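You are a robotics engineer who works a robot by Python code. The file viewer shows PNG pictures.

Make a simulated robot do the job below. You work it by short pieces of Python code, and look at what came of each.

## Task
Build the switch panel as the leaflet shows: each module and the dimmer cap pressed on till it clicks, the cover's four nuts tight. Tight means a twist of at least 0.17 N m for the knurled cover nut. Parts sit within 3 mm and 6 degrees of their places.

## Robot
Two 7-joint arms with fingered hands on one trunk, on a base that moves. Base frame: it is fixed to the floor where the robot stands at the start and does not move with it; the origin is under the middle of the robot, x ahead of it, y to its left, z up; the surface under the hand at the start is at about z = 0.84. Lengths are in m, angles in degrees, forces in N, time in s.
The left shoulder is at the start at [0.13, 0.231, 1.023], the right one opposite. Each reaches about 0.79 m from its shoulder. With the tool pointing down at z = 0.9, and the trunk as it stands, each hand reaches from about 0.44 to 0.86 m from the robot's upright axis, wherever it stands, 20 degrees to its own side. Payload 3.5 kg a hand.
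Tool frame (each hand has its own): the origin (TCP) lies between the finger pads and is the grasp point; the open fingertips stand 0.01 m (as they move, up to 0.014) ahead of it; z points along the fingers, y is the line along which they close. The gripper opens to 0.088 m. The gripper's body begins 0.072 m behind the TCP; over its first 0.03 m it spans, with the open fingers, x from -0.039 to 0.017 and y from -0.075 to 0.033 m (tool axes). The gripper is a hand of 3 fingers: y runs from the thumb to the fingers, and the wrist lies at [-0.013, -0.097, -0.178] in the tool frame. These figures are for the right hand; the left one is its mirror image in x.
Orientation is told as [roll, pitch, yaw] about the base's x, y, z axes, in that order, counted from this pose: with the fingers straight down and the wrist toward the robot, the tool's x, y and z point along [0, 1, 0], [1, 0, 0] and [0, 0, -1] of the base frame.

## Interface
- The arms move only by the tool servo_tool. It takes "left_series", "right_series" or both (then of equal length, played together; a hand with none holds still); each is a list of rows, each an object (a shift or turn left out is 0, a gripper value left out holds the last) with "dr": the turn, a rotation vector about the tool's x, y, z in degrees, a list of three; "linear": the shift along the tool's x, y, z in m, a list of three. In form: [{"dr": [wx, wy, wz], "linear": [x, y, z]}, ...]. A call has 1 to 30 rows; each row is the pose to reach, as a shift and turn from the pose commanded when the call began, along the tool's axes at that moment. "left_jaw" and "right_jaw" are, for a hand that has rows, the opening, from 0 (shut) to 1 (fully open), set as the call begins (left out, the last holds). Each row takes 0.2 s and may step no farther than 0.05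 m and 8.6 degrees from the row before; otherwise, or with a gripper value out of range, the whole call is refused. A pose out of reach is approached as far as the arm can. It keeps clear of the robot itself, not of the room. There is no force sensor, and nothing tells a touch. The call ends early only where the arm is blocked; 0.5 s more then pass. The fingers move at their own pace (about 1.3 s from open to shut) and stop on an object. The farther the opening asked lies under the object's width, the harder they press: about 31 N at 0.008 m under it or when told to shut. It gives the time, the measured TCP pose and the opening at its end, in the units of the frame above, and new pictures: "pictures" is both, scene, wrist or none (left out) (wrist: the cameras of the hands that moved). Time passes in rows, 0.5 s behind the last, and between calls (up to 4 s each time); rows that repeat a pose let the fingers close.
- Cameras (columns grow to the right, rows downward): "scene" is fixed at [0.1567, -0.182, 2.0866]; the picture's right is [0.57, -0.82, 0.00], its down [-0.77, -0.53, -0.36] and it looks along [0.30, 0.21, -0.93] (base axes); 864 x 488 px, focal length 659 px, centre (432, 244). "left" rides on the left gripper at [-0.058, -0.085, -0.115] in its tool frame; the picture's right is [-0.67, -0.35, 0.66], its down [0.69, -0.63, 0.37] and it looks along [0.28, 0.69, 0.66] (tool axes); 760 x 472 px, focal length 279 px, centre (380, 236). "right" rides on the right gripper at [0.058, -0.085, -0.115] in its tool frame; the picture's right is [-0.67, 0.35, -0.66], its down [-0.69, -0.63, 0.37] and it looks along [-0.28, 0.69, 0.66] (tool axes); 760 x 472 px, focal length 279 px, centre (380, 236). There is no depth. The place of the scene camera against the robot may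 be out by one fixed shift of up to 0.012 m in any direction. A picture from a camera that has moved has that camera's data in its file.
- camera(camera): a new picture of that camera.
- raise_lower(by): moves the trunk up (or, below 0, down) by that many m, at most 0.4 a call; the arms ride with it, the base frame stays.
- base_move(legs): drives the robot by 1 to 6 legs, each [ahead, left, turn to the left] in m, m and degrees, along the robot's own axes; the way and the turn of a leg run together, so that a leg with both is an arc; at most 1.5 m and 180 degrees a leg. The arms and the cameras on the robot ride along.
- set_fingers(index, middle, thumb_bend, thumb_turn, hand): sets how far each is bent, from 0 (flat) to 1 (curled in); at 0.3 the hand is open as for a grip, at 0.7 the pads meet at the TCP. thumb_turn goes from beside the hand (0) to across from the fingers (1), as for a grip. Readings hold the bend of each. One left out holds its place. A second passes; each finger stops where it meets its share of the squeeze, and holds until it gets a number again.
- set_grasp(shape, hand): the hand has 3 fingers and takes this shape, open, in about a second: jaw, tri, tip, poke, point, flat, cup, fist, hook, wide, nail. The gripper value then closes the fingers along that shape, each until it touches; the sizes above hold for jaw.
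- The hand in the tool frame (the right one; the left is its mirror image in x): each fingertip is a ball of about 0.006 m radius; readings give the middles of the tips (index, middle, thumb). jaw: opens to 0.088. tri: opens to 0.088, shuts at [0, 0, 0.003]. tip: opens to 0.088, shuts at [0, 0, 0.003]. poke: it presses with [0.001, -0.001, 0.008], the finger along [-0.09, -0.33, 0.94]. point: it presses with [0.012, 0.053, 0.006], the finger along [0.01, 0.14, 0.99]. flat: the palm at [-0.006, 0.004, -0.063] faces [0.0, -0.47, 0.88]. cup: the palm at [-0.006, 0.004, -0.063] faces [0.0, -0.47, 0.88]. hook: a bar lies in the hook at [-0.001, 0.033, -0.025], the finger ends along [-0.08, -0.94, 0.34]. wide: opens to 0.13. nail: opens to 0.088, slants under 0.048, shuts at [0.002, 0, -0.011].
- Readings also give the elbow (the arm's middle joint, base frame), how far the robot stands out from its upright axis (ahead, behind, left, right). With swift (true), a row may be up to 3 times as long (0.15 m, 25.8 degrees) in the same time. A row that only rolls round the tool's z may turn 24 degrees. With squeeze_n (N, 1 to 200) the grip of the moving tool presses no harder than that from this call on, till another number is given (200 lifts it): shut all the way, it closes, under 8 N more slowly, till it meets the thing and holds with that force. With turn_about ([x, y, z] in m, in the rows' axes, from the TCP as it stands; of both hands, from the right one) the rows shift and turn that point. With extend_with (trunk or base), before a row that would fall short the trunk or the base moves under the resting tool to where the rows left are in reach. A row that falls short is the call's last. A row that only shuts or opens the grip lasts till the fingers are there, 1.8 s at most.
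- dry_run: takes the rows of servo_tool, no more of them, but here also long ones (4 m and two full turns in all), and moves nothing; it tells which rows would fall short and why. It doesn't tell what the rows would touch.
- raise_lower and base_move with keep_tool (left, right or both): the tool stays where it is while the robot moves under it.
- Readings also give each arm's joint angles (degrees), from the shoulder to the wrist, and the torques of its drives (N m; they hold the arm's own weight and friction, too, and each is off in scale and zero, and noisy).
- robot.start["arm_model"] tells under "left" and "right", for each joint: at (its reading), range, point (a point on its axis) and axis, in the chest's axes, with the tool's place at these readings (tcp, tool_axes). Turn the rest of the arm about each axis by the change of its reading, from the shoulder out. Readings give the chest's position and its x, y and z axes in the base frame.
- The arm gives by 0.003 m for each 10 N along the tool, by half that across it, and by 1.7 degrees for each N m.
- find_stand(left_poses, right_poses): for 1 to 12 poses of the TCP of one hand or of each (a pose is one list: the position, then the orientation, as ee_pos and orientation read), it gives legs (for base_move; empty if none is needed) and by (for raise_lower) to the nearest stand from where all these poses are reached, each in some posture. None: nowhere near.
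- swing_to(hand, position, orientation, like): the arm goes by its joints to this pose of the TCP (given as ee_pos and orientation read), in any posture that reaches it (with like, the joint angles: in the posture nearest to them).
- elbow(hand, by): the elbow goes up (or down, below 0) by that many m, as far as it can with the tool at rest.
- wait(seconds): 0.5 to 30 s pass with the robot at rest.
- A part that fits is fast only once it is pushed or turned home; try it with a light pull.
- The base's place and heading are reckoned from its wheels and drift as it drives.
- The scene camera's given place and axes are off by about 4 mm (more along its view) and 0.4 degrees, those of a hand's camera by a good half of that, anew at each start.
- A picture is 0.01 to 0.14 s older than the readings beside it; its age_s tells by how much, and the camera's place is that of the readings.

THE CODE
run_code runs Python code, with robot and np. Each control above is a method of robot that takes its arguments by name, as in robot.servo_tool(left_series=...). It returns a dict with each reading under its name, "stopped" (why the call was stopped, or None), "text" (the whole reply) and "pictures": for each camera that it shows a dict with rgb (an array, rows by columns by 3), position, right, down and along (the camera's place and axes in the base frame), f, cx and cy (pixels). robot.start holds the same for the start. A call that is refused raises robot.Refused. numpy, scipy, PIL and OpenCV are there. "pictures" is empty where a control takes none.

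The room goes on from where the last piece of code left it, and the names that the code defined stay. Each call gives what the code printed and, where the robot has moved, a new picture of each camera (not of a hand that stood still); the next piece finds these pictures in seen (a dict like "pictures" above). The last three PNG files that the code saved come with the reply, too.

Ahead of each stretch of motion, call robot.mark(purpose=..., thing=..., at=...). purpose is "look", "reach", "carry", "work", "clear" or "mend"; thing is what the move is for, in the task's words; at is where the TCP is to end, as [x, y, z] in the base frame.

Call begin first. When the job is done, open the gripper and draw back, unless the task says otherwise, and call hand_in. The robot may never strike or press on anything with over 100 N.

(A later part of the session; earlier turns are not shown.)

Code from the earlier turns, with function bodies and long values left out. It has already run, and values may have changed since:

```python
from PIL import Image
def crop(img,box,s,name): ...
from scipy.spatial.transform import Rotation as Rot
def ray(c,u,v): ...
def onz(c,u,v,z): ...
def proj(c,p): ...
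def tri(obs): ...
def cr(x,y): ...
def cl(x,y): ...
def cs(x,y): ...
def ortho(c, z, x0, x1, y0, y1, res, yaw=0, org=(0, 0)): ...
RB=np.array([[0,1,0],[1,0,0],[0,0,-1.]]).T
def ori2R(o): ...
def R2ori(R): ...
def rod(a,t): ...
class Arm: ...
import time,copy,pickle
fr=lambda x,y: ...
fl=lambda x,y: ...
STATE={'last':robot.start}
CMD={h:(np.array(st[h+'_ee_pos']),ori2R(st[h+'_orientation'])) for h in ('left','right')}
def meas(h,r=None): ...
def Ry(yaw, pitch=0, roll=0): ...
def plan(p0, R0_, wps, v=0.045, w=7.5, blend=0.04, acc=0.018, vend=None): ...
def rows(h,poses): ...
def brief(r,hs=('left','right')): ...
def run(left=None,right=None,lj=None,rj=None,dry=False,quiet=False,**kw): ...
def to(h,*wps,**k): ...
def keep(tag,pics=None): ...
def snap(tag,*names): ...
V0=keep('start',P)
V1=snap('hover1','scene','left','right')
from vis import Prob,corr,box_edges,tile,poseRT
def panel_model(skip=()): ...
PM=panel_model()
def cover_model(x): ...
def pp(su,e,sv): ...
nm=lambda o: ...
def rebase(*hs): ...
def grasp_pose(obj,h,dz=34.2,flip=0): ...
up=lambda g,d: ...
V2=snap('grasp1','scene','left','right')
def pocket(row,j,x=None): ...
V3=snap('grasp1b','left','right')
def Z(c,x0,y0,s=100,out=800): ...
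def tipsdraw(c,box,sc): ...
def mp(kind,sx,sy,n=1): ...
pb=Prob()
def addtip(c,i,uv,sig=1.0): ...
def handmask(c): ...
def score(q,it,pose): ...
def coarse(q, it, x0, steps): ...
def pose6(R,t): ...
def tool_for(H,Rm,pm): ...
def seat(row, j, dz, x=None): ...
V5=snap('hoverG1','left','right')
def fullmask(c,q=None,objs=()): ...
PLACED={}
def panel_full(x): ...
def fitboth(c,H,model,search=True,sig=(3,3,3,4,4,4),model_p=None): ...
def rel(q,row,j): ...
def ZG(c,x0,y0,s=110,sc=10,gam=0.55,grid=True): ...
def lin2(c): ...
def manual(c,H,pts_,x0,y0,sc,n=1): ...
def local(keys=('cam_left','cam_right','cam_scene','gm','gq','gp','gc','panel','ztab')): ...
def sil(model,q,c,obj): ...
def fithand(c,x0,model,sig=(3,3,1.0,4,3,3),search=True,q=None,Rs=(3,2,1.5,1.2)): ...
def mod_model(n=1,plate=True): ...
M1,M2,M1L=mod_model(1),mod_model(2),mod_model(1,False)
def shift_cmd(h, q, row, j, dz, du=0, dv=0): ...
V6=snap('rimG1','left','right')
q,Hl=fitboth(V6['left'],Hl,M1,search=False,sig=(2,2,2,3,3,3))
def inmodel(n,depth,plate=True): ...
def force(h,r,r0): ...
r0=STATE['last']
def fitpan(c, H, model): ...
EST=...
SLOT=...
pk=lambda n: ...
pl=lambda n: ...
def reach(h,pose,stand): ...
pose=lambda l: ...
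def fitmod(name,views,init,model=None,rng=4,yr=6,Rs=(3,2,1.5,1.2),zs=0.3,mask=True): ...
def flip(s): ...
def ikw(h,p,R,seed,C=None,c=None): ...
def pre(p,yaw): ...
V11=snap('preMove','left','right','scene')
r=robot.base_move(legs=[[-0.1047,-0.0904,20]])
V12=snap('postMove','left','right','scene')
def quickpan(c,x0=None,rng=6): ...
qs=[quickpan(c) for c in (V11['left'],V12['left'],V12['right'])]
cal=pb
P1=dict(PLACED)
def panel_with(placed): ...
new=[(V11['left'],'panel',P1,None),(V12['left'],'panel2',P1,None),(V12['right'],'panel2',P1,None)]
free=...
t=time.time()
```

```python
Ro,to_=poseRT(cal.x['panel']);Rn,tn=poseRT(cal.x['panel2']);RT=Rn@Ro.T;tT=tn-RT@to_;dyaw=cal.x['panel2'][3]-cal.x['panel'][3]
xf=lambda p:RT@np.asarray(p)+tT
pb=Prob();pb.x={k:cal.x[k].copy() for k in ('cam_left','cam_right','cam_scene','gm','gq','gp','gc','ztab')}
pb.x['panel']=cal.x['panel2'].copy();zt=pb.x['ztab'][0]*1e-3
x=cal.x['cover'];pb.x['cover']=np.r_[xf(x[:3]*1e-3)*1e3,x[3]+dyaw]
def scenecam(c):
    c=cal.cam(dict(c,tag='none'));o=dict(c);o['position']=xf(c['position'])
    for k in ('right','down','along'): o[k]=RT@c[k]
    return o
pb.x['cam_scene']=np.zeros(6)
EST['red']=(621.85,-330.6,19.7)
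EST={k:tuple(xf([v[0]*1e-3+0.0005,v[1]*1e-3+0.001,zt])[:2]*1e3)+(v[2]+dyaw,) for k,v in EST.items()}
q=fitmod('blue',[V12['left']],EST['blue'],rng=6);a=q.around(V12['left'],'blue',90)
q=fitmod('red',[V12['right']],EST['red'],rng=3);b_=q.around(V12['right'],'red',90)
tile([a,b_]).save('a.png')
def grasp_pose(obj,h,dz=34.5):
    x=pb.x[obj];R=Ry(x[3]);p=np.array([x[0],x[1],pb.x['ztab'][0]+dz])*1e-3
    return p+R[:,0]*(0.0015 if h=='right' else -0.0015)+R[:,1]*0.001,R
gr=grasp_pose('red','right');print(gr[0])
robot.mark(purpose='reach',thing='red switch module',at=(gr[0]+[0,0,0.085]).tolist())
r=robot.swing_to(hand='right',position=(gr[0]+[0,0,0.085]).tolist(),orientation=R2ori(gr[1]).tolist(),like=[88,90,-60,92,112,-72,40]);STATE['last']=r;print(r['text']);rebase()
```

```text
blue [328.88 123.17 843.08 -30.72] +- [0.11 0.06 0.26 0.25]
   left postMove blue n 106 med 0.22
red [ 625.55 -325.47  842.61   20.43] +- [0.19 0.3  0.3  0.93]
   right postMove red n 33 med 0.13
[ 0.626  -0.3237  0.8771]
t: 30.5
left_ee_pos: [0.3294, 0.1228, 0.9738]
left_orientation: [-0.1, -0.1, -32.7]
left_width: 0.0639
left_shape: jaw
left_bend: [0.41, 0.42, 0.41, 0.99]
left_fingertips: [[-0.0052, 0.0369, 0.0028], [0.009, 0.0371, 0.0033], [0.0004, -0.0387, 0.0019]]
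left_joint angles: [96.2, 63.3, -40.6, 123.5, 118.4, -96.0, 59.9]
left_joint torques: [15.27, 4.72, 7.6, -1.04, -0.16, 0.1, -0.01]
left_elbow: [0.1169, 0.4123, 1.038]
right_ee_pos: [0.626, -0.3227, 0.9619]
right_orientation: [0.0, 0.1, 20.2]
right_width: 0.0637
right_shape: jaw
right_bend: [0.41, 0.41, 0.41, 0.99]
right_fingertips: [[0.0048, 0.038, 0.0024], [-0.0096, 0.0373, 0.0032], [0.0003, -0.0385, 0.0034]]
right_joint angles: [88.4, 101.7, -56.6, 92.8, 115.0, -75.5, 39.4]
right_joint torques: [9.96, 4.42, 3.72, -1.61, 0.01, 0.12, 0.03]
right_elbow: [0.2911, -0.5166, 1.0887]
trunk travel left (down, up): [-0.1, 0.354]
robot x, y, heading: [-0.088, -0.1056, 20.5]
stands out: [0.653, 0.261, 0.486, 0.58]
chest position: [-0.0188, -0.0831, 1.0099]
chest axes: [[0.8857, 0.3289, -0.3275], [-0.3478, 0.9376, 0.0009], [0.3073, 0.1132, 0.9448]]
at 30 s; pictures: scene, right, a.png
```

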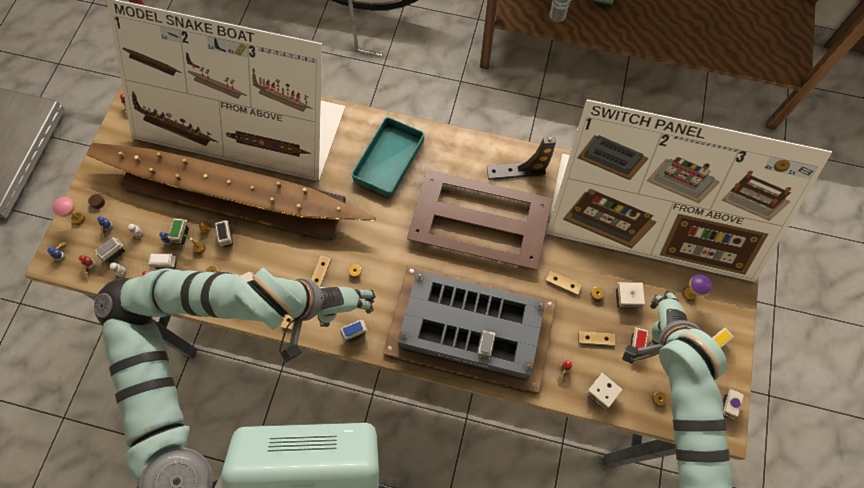

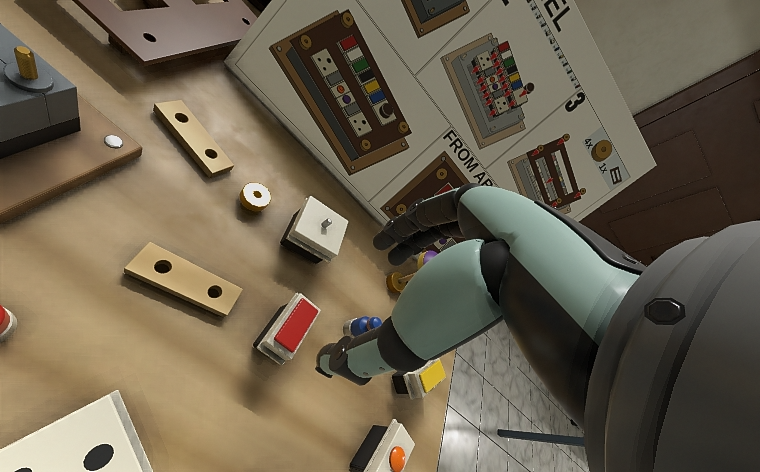

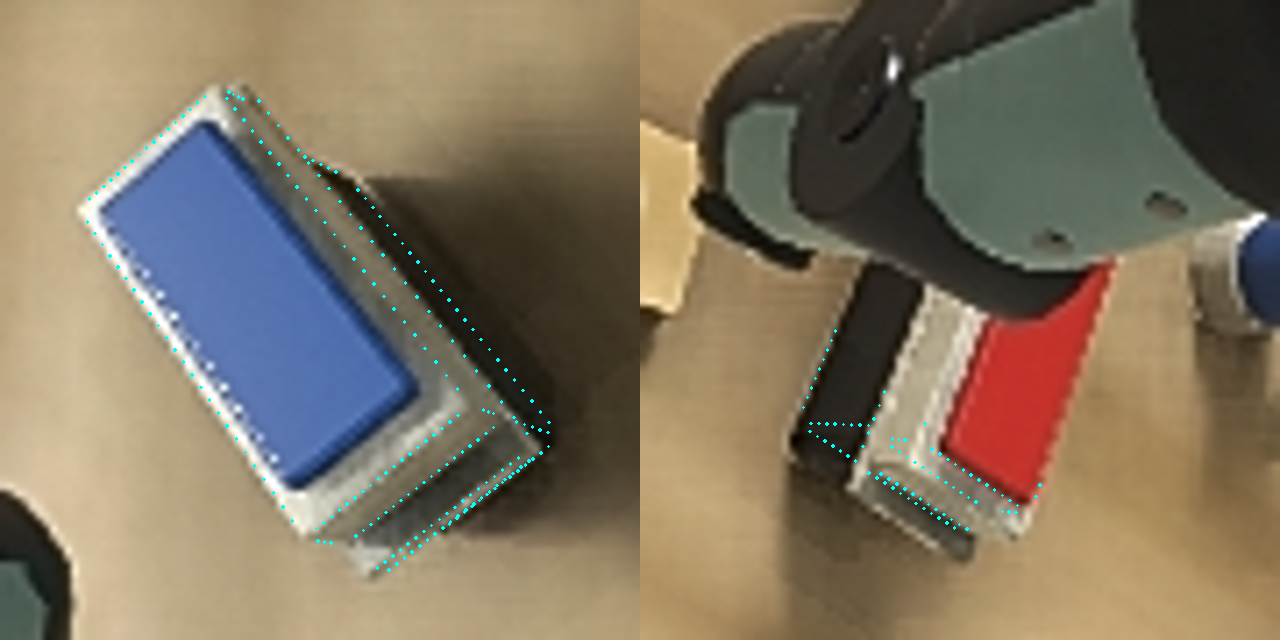

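```python
V13=snap('hov2','left','right')
q=fitmod('red',[V13['right']],EST['red'],rng=4);b_=q.around(V13['right'],'red',90)
q=fitmod('blue',[V13['left']],pb.x['blue'][[0,1,3]],rng=2);a=q.around(V13['left'],'blue',90)
gl,gr=grasp_pose('blue','left'),grasp_pose('red','right')
def down(h,g,d=0.03): return to(h,up(g,d),g,v=0.03,acc=0.012,vend=0.007)
robot.mark(purpose='reach',thing='blue switch module and red switch module',at=gl[0].tolist())
r=run(left=down('left',gl),right=down('right',gr))
V14=snap('gr2','left','right')
def offs(name,h):
    g=grasp_pose(name,h);p,R=meas(h);d=R.T@(g[0]-p)*1e3;dy=(pb.x[name][3]-R2ori(R)[2]+180)%360-180
    print(name,'to go, tool mm',np.round(d,1),'yaw',round(dy,1));return g[0]-p,dy
q=fitmod('blue',[V14['left']],pb.x['blue'][[0,1,3]],rng=3,yr=3,zs=0.7);a2=q.around(V14['left'],'blue',130);offs('blue','left')
q=fitmod('red',[V14['right']],pb.x['red'][[0,1,3]],rng=3,yr=3,zs=0.7);b2=q.around(V14['right'],'red',130);offs('red','right')
tile([a,b_,a2,b2]).save('a.png')
```

```text
red [ 622.29 -326.28  842.9    20.09] +- [0.11 0.06 0.27 0.2 ]
   right hov2 red n 135 med 0.21
blue [327.96 122.43 842.99 -30.66] +- [0.11 0.05 0.26 0.22]
   left hov2 blue n 111 med 0.21
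left t 32.2 pos [0.328  0.1204 0.8769] ori [-0.1, 0.2, -30.7] w 0.0639 err mm [-0.1 -0.2 -0.2] q [82.6, 61.2, -44.7, 130.3, 99.7, -89.3, 61.0]
right t 32.2 pos [ 0.6227 -0.3252  0.8769] ori [0.0, -0.1, 20.3] w 0.0637 err mm [-0.  -0.7 -0.2] q [77.9, 102.8, -60.2, 98.5, 105.3, -58.4, 38.3]
left joints allow a turn about the tool's z of: [90.0, -130.0]
right joints allow a turn about the tool's z of: [100.0, -90.0]
blue [329.33 122.3  842.1  -31.01] +- [0.13 0.04 0.19 0.15]
   left gr2 blue n 138 med 0.1
blue to go, tool mm [ 0.8  1.2 -0.2] yaw -0.3
red [ 621.86 -327.59  840.51   19.92] +- [0.14 0.06 0.2  0.15]
   right gr2 red n 150 med 0.14
red to go, tool mm [-0.5 -0.6 -0.2] yaw -0.4
at 32 s; pictures: scene, right, left, a.png
```

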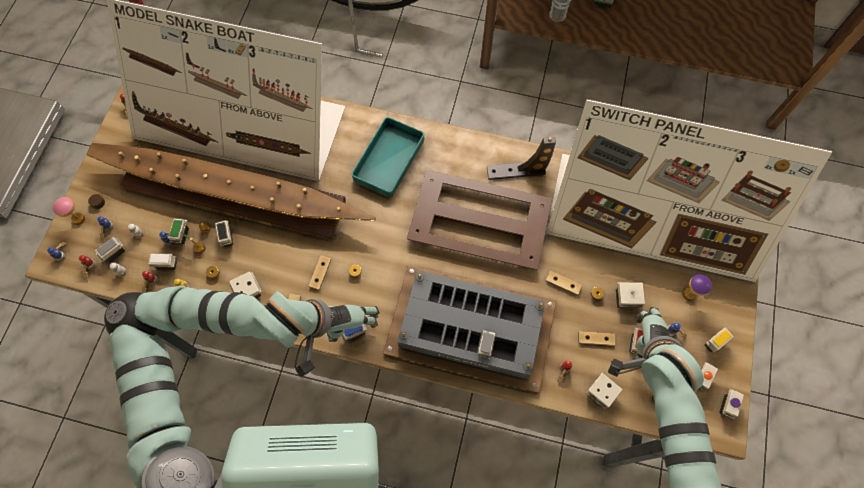

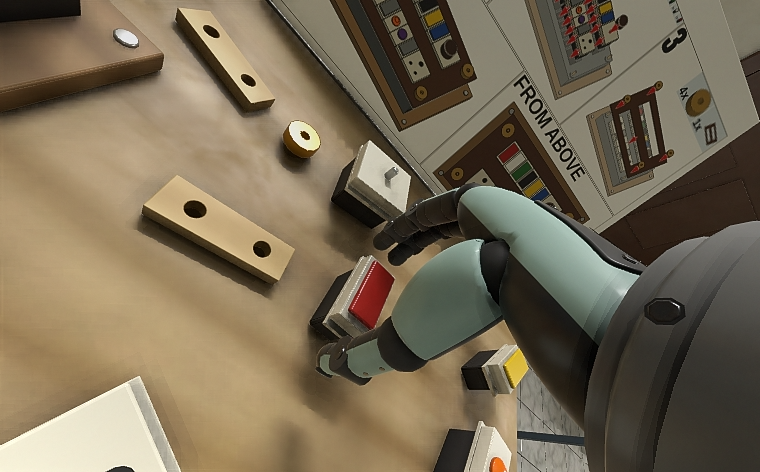

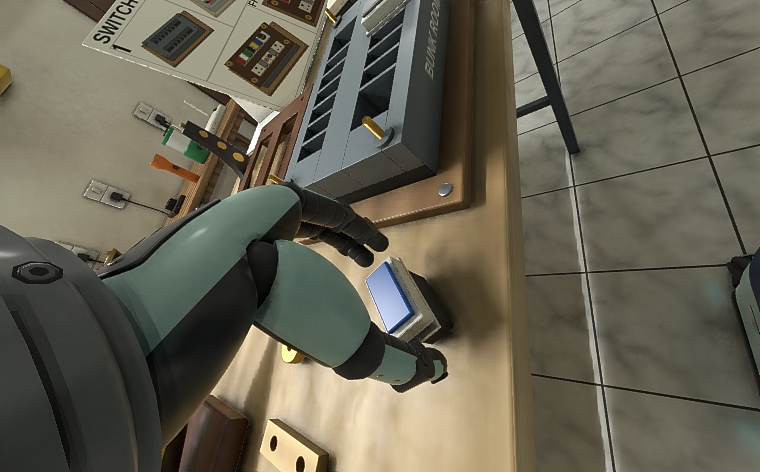

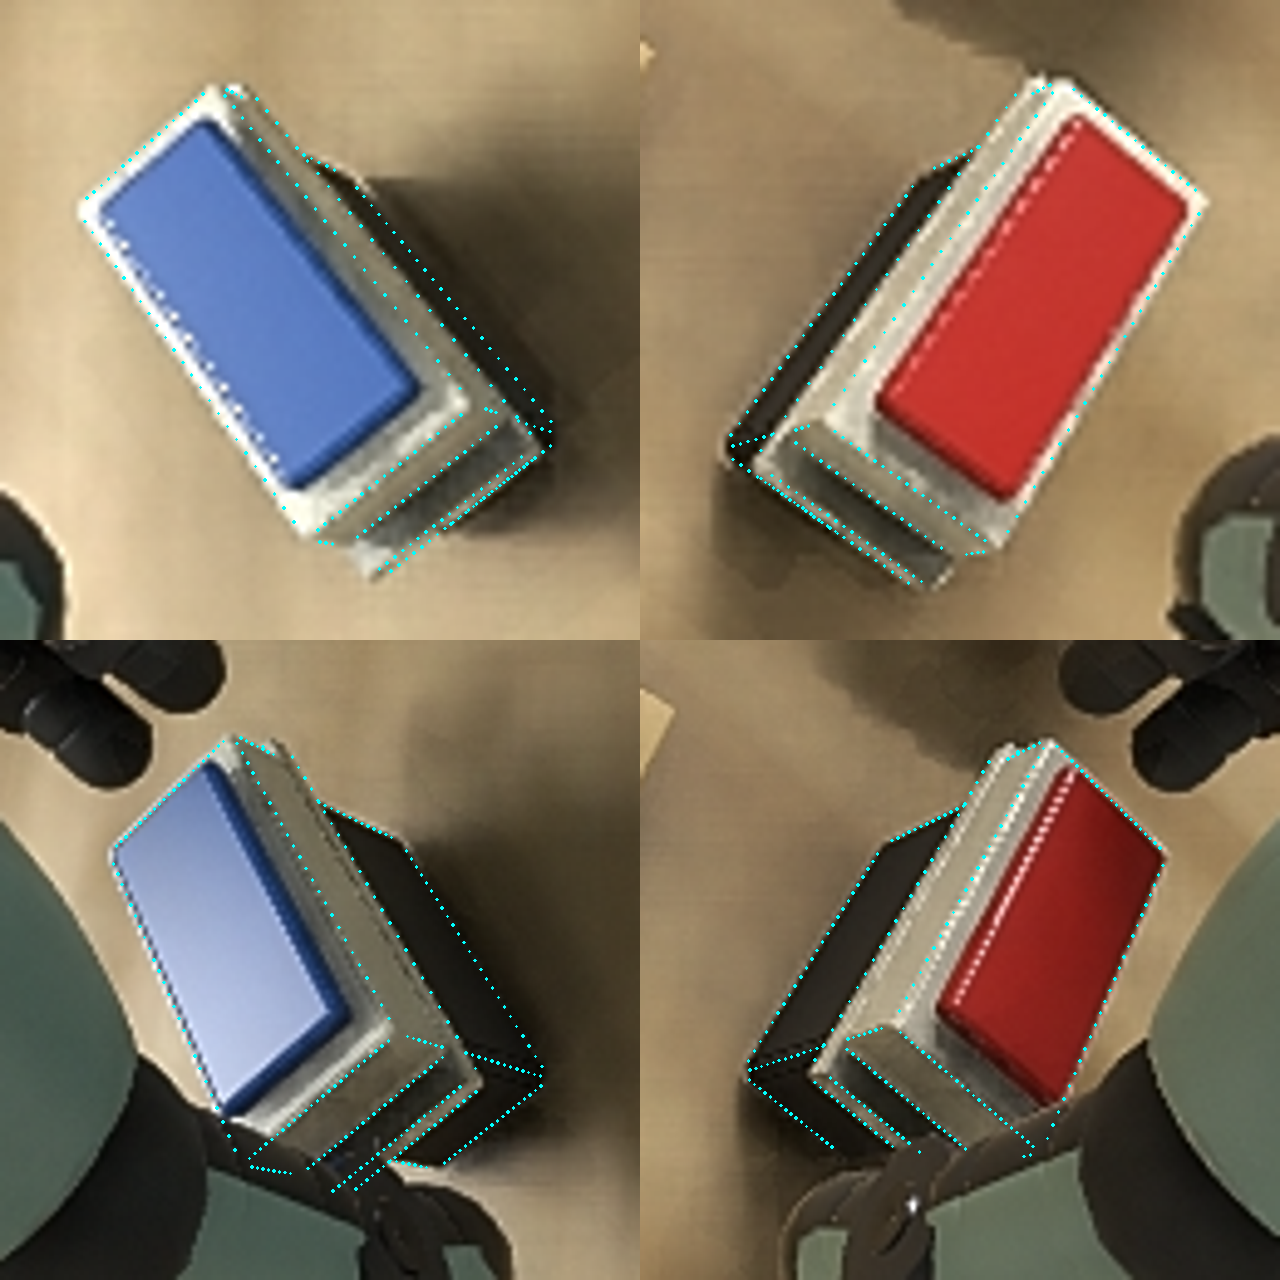

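```python
pr=(CMD['right'][0]+[0,-0.0003,-0.0012],CMD['right'][1]);pl_=(CMD['left'][0]+CMD['left'][1][:,0]*0.0006,CMD['left'][1])
r=run(left=[pl_]*7,right=[pr]*7,lj=0,rj=0,squeeze_n=20)
print(r['left_fingertips'],r['right_fingertips'])
V15=snap('cl2','left','right')
q,Hl=fithand(V15['left'],pb.x['blue'],M1,(3,3,1,4,2,2));a=q.around(V15['left'],'held',140,840)
q,Hr=fithand(V15['right'],pb.x['red']+[0,0,1,0],M1,(3,3,1,4,2,2));b_=q.around(V15['right'],'held',140,840)
tile([a,b_]).save('a.png')
```

```text
left t 34.1 pos [0.3287 0.1207 0.8769] ori [-0.1, 0.2, -30.7] w 0.0353 err mm [ 0.3 -0.4 -0.2] q [82.6, 61.2, -44.7, 130.1, 99.7, -89.2, 60.8]
right t 34.1 pos [ 0.6219 -0.3263  0.8763] ori [0.0, -0.1, 20.3] w 0.0349 err mm [-0.8 -1.5  0.4] q [77.7, 102.8, -60.2, 98.3, 105.3, -58.1, 38.0]
left joints allow a turn about the tool's z of: [90.0, -130.0]
right joints allow a turn about the tool's z of: [100.0, -90.0]
[[-0.005, 0.0227, 0.0032], [0.0088, 0.0238, 0.0032], [0.0003, -0.0265, 0.0018]] [[0.0041, 0.0223, 0.0029], [-0.0106, 0.0228, 0.0031], [-0.0005, -0.0269, 0.0031]]
held [328.26 124.47 843.04 -29.91  -0.63   0.59] +- [0.26 0.11 0.28 0.17 0.27 0.29]
   left cl2 held n 97 med 0.13
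  tips in part frame [[24.6, -8.7, 30.7], [25.9, 5.1, 30.9], [-24.6, -2.7, 31.9]]
held [ 617.76 -327.27  842.75   19.76    0.4     0.5 ] +- [0.21 0.07 0.26 0.15 0.14 0.21]
   right cl2 held n 125 med 0.16
  tips in part frame [[26.2, 4.0, 30.9], [26.9, -10.7, 30.8], [-22.9, -1.0, 30.2]]
at 34 s; pictures: scene, right, left, a.png
```

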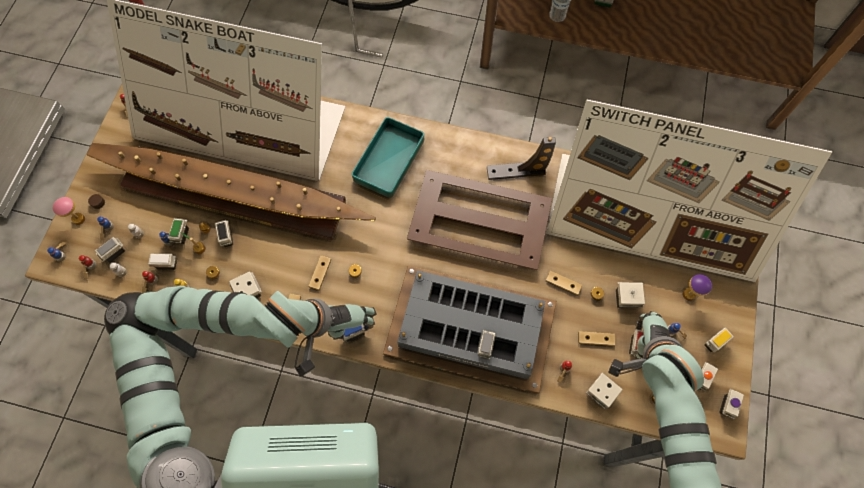

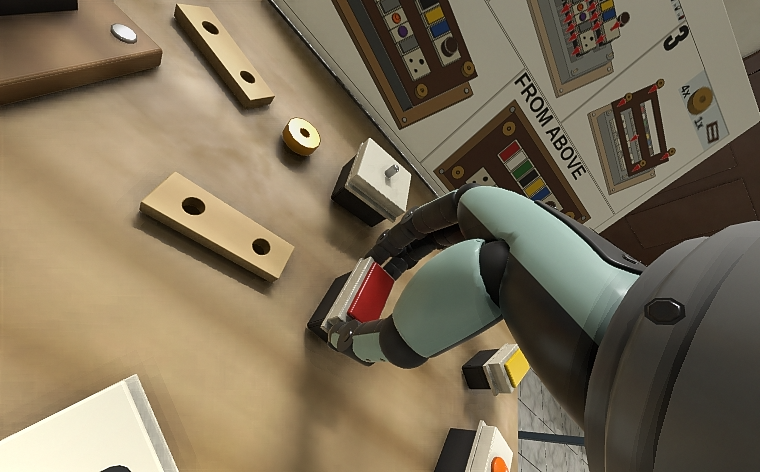

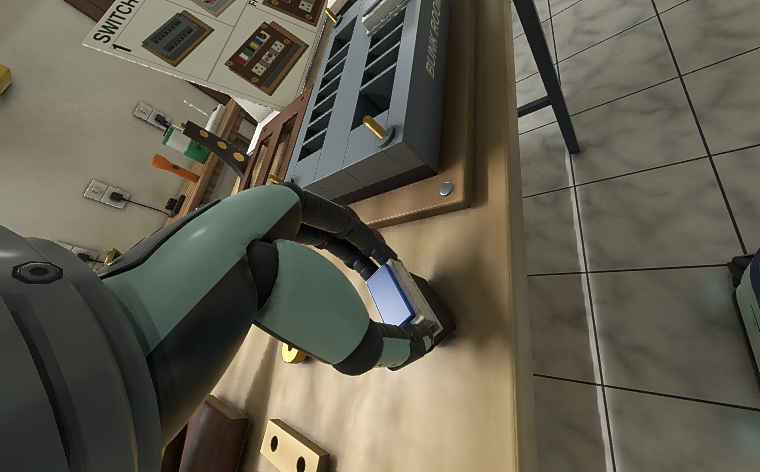

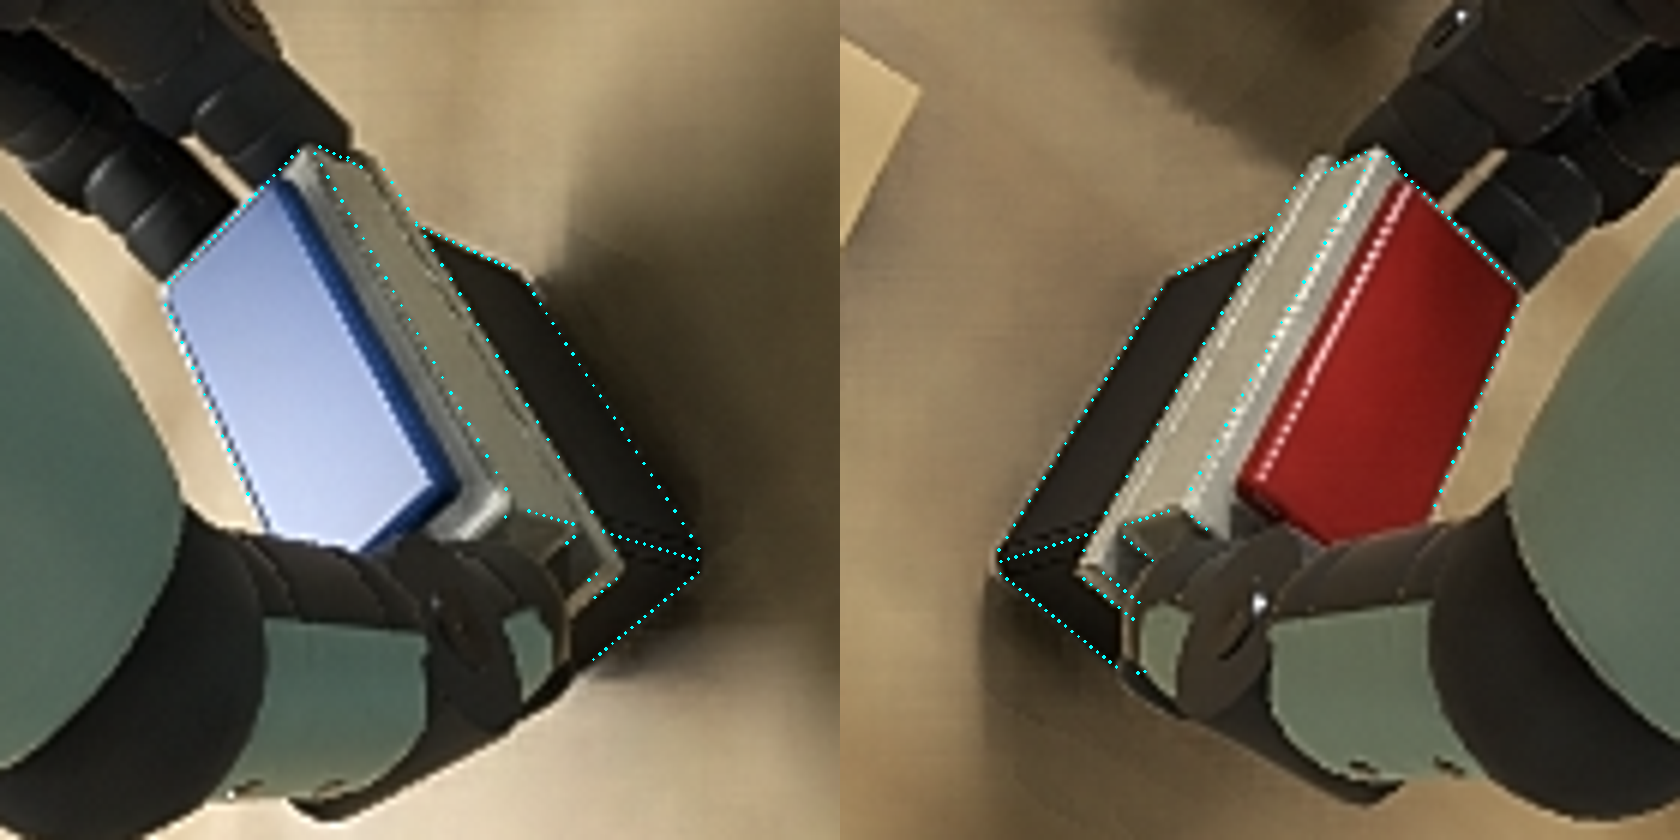

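```python
tile([tipsdraw(V14['left'],(320,200,480,400),4),tipsdraw(V14['right'],(280,200,440,400),4),tipsdraw(V15['left'],(320,200,480,400),4),tipsdraw(V15['right'],(280,200,440,400),4)]).save('a.png')
Lm=V15['left']['rgb'][:,::-1]
tile([Image.fromarray(Lm).crop((290,220,420,380)).resize((780,960),Image.BICUBIC),Image.fromarray(V15['right']['rgb']).crop((290,220,420,380)).resize((780,960),Image.BICUBIC)]).save('b.png')
print(Hl[1]*1e3,Hr[1]*1e3)
```

```text
[ 3.0731 -2.1827 33.8583] [ 0.5321 -4.2802 33.5395]
at 34 s; pictures: a.png, b.png
```

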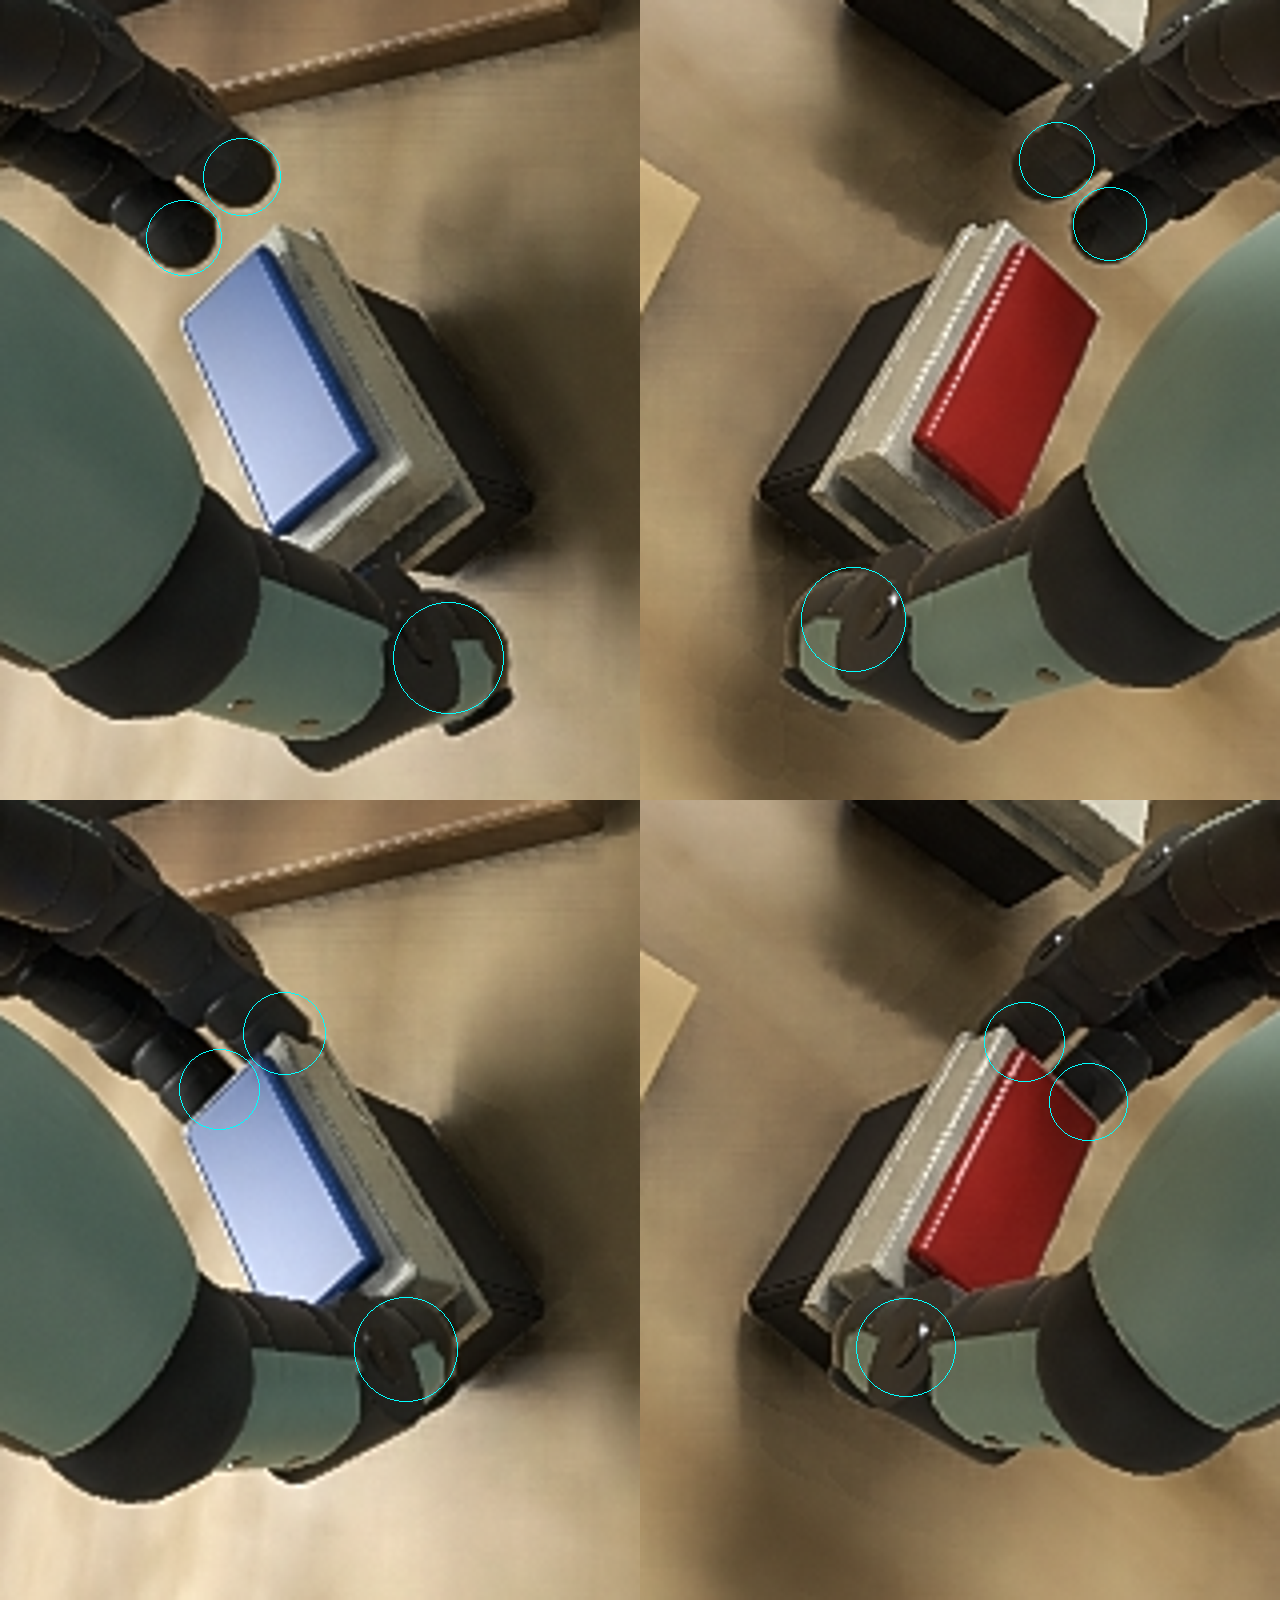

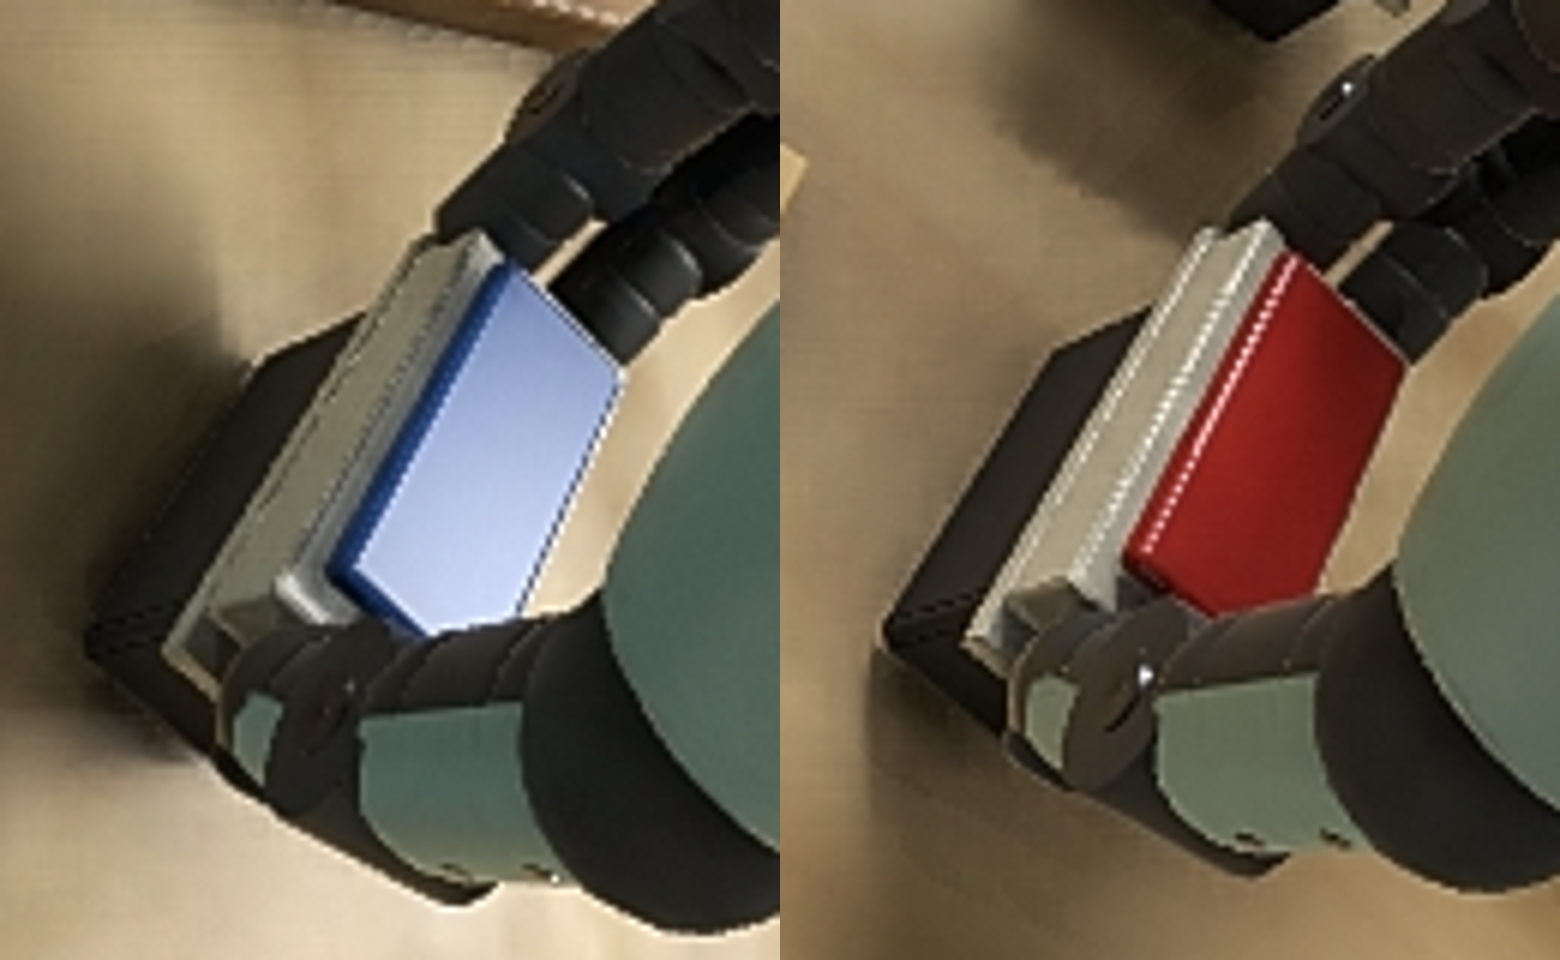

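```python
HOLD={'left':Hl,'right':Hr}
MODEL=lambda n:M2 if n in('dimmer','socketL','socketR') else M1L if n in('orange','purple') else M1
NW=lambda n:2 if n in('dimmer','socketL','socketR') else 1
def carry_path(h,name,dz=12,zs=0.975,via=()):
    T=tool_for(HOLD[h],*seat(*SLOT[name],dz));p0,R0_=CMD[h]
    mid=T[0].copy();mid[2]=max(zs,T[0][2]+0.03)
    d=mid-p0;d[2]=0;d/=np.linalg.norm(d)
    return to(h,(np.r_[p0[:2],zs-0.01],None),*via,(mid,T[1]),T,v=0.048,acc=0.012,vend=0.008,blend=0.035,w=8)
def look(h,name,tag,search=False,sig=(2,2,2,3,3,3),depth=None,save=True):
    V=snap(tag,h);c=V[h];m=MODEL(name) if depth is None else inmodel(NW(name),depth,MODEL(name) is M1)
    q,H=fitboth(c,HOLD[h],m,search=search,sig=sig);d,e=rel(q,*SLOT[name]);print('  H',np.round(H[1]*1e3,1),np.round(Rot.from_matrix(RB@H[0]).as_euler('xyz',degrees=True),1))
    if save: tile([q.around(c,'held',130 if NW(name)==1 else 160,800),q.draw(c,(180,100,580,472),2.15)]).save('a.png')
    return q,H,d,e
tl=carry_path('left','blue');run(left=tl,dry=True)
robot.mark(purpose='carry',thing='blue switch module',at=tl[-1][0].tolist())
r=run(left=tl);print(r['left_fingertips'],r['right_fingertips'],r['right_width'])
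q,H,d,e=look('left','blue','hovB',search=True)
```

```text
14 rows; every row is in reach
left fingertips at the last pose, as now bent (base frame): [[0.54, -0.071, 0.936], [0.536, -0.058, 0.936], [0.493, -0.083, 0.936]]
left t 37.1 pos [ 0.5173 -0.0746  0.9382] ori [0.8, -0.4, 20.3] w 0.0329 err mm [ 0.7 -1.1 -1.4] q [126.9, 8.9, -73.4, 61.2, 100.1, -106.9, 113.2]
left joints allow a turn about the tool's z of: [100.0, 0.0]
[[-0.0043, 0.0226, 0.003], [0.0085, 0.0228, 0.0047], [0.0003, -0.0265, 0.0018]] [[0.0041, 0.0223, 0.0029], [-0.0096, 0.0235, 0.0035], [0.0001, -0.027, 0.0018]] 0.0331
held [515.81 -73.78 904.6   21.45  -2.17   0.38] +- [0.2  0.19 0.27 0.14 0.14 0.25]
   left hovB held n 125 med 0.15
  tips in part frame [[23.4, -7.2, 30.6], [23.9, 5.7, 29.6], [-25.6, -1.6, 31.4]]
pan [468.54 -53.26 893.71  20.91   0.1    0.09] +- [0.02 0.02 0.05 0.02 0.03 0.08]
   left hovB pan n 351 med 0.1
part vs pocket: u,v,z mm [-0.11 -1.58 11.01] roll,pitch,yaw [-2.27  0.29  0.54]
  H [ 0.8 -1.3 33.6] [-3.   0.8  1.1]
at 37 s; pictures: scene, left, a.png
```

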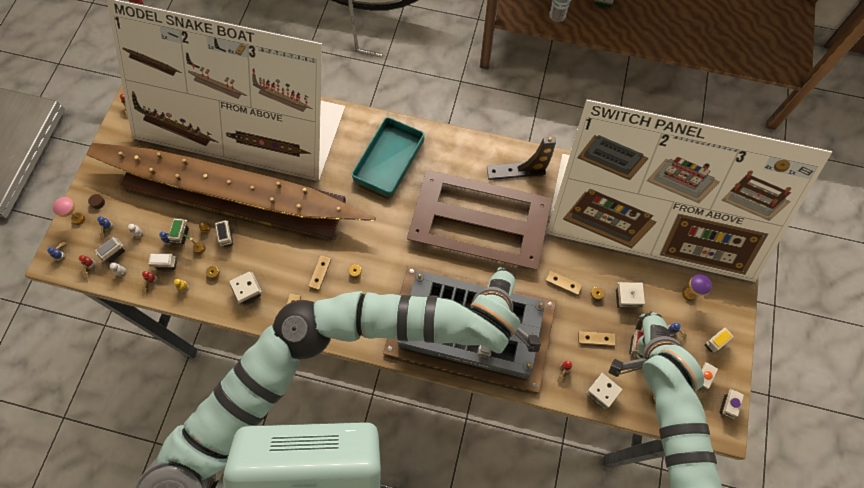

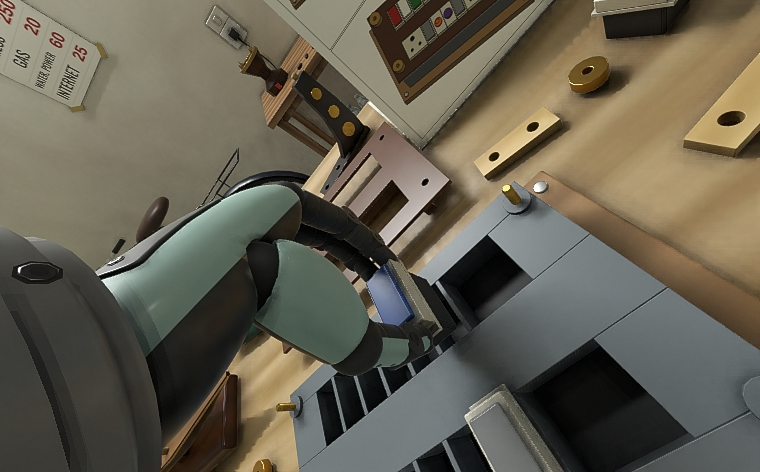

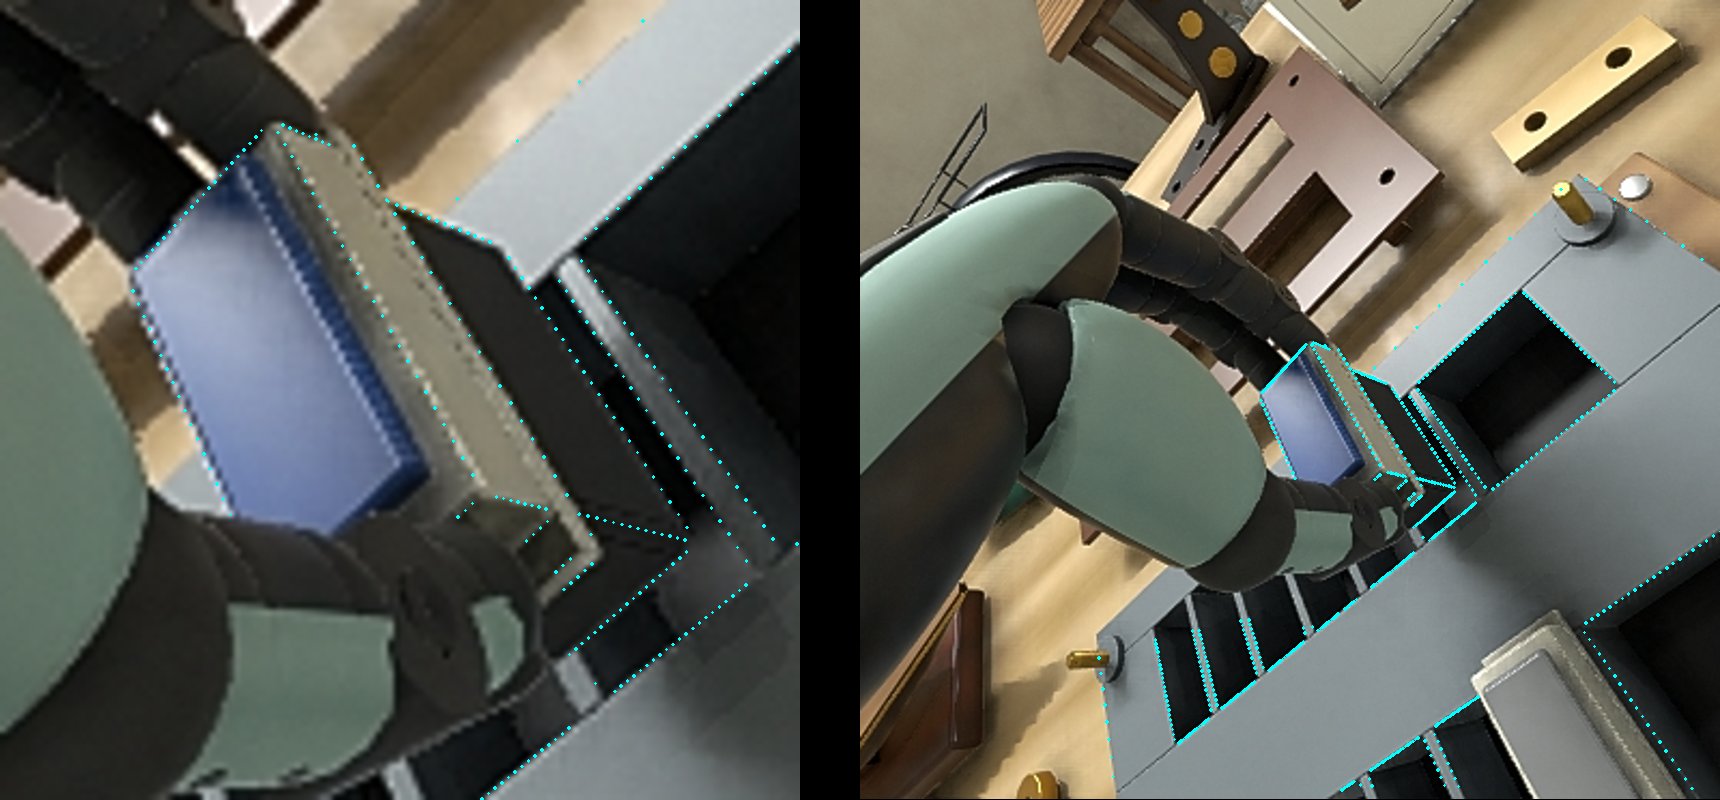

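```python
def to_rim(h,name,q,dz=2.5):
    T=shift_cmd(h,q,*SLOT[name],dz);r=run(**{h:to(h,T,acc=0.004,vend=0.002,w=3)});return r
def enter(h,name,q,du=0,dv=0):
    global r0
    r0=STATE['last']
    T=shift_cmd(h,q,*SLOT[name],-5.5,du,dv);T1=shift_cmd(h,q,*SLOT[name],1.2,du,dv)
    r=run(**{h:[T1]+plan(*T1,[T],acc=0.003,vend=0.003,v=0.004,w=3)});F=force(h,r,r0)
    c=snap('in'+name,h)[h];q=fitpan(c,HOLD[h],inmodel(NW(name),6,MODEL(name) is M1));d,e=rel(q,*SLOT[name])
    q.around(c,'held',130 if NW(name)==1 else 160,800).save('b.png')
    return q,d,F
HOLD['left']=H
to_rim('left','blue',q)
q,H,d,e=look('left','blue','rimB',sig=(.7,.7,.7,1,1,1))
if max(abs(d[0]),abs(d[1]))<1.6: HOLD['left']=H;q,d,F=enter('left','blue',q)
```

```text
left t 38.8 pos [ 0.5172 -0.0743  0.9311] ori [2.7, -0.5, 19.8] w 0.0329 err mm [ 0.8 -1.1  0.1] q [126.6, 7.7, -74.1, 60.2, 99.9, -107.5, 112.3]
left joints allow a turn about the tool's z of: [100.0, 0.0]
held [513.28 -72.05 896.69  21.05  -0.27   0.49] +- [0.23 0.21 0.28 0.15 0.14 0.3 ]
   left rimB held n 118 med 0.15
  tips in part frame [[25.1, -8.3, 31.6], [25.6, 4.6, 30.6], [-23.9, -2.7, 32.2]]
pan [466.79 -52.47 893.96  20.97   0.04   0.19] +- [0.02 0.02 0.05 0.02 0.03 0.07]
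   left rimB pan n 327 med 0.1
part vs pocket: u,v,z mm [-0.53 -0.47  2.87] roll,pitch,yaw [-0.32  0.31  0.08]
  H [ 1.8 -3.2 34.5] [-3.   1.   1.2]
left t 39.9 pos [ 0.5169 -0.0738  0.9225] ori [2.9, -0.8, 20.0] w 0.0329 err mm [ 0.3 -0.9 -0.1] q [125.9, 7.7, -74.8, 61.1, 98.9, -107.0, 113.0]
left joints allow a turn about the tool's z of: [100.0, 0.0]
force by hand N [-0.  -0.  -0.1] dtau [-0.02 -0.16 -0.03  0.02 -0.03 -0.04  0.  ]
pan [466.78 -52.79 892.87  20.96   0.02   0.16] +- [0.02 0.02 0.05 0.02 0.03 0.07]
   left inblue pan n 297 med 0.12
part vs pocket: u,v,z mm [-0.31  0.5  -4.68] roll,pitch,yaw [-0.1   0.03  0.29]
at 40 s; pictures: scene, left, a.png, b.png
```

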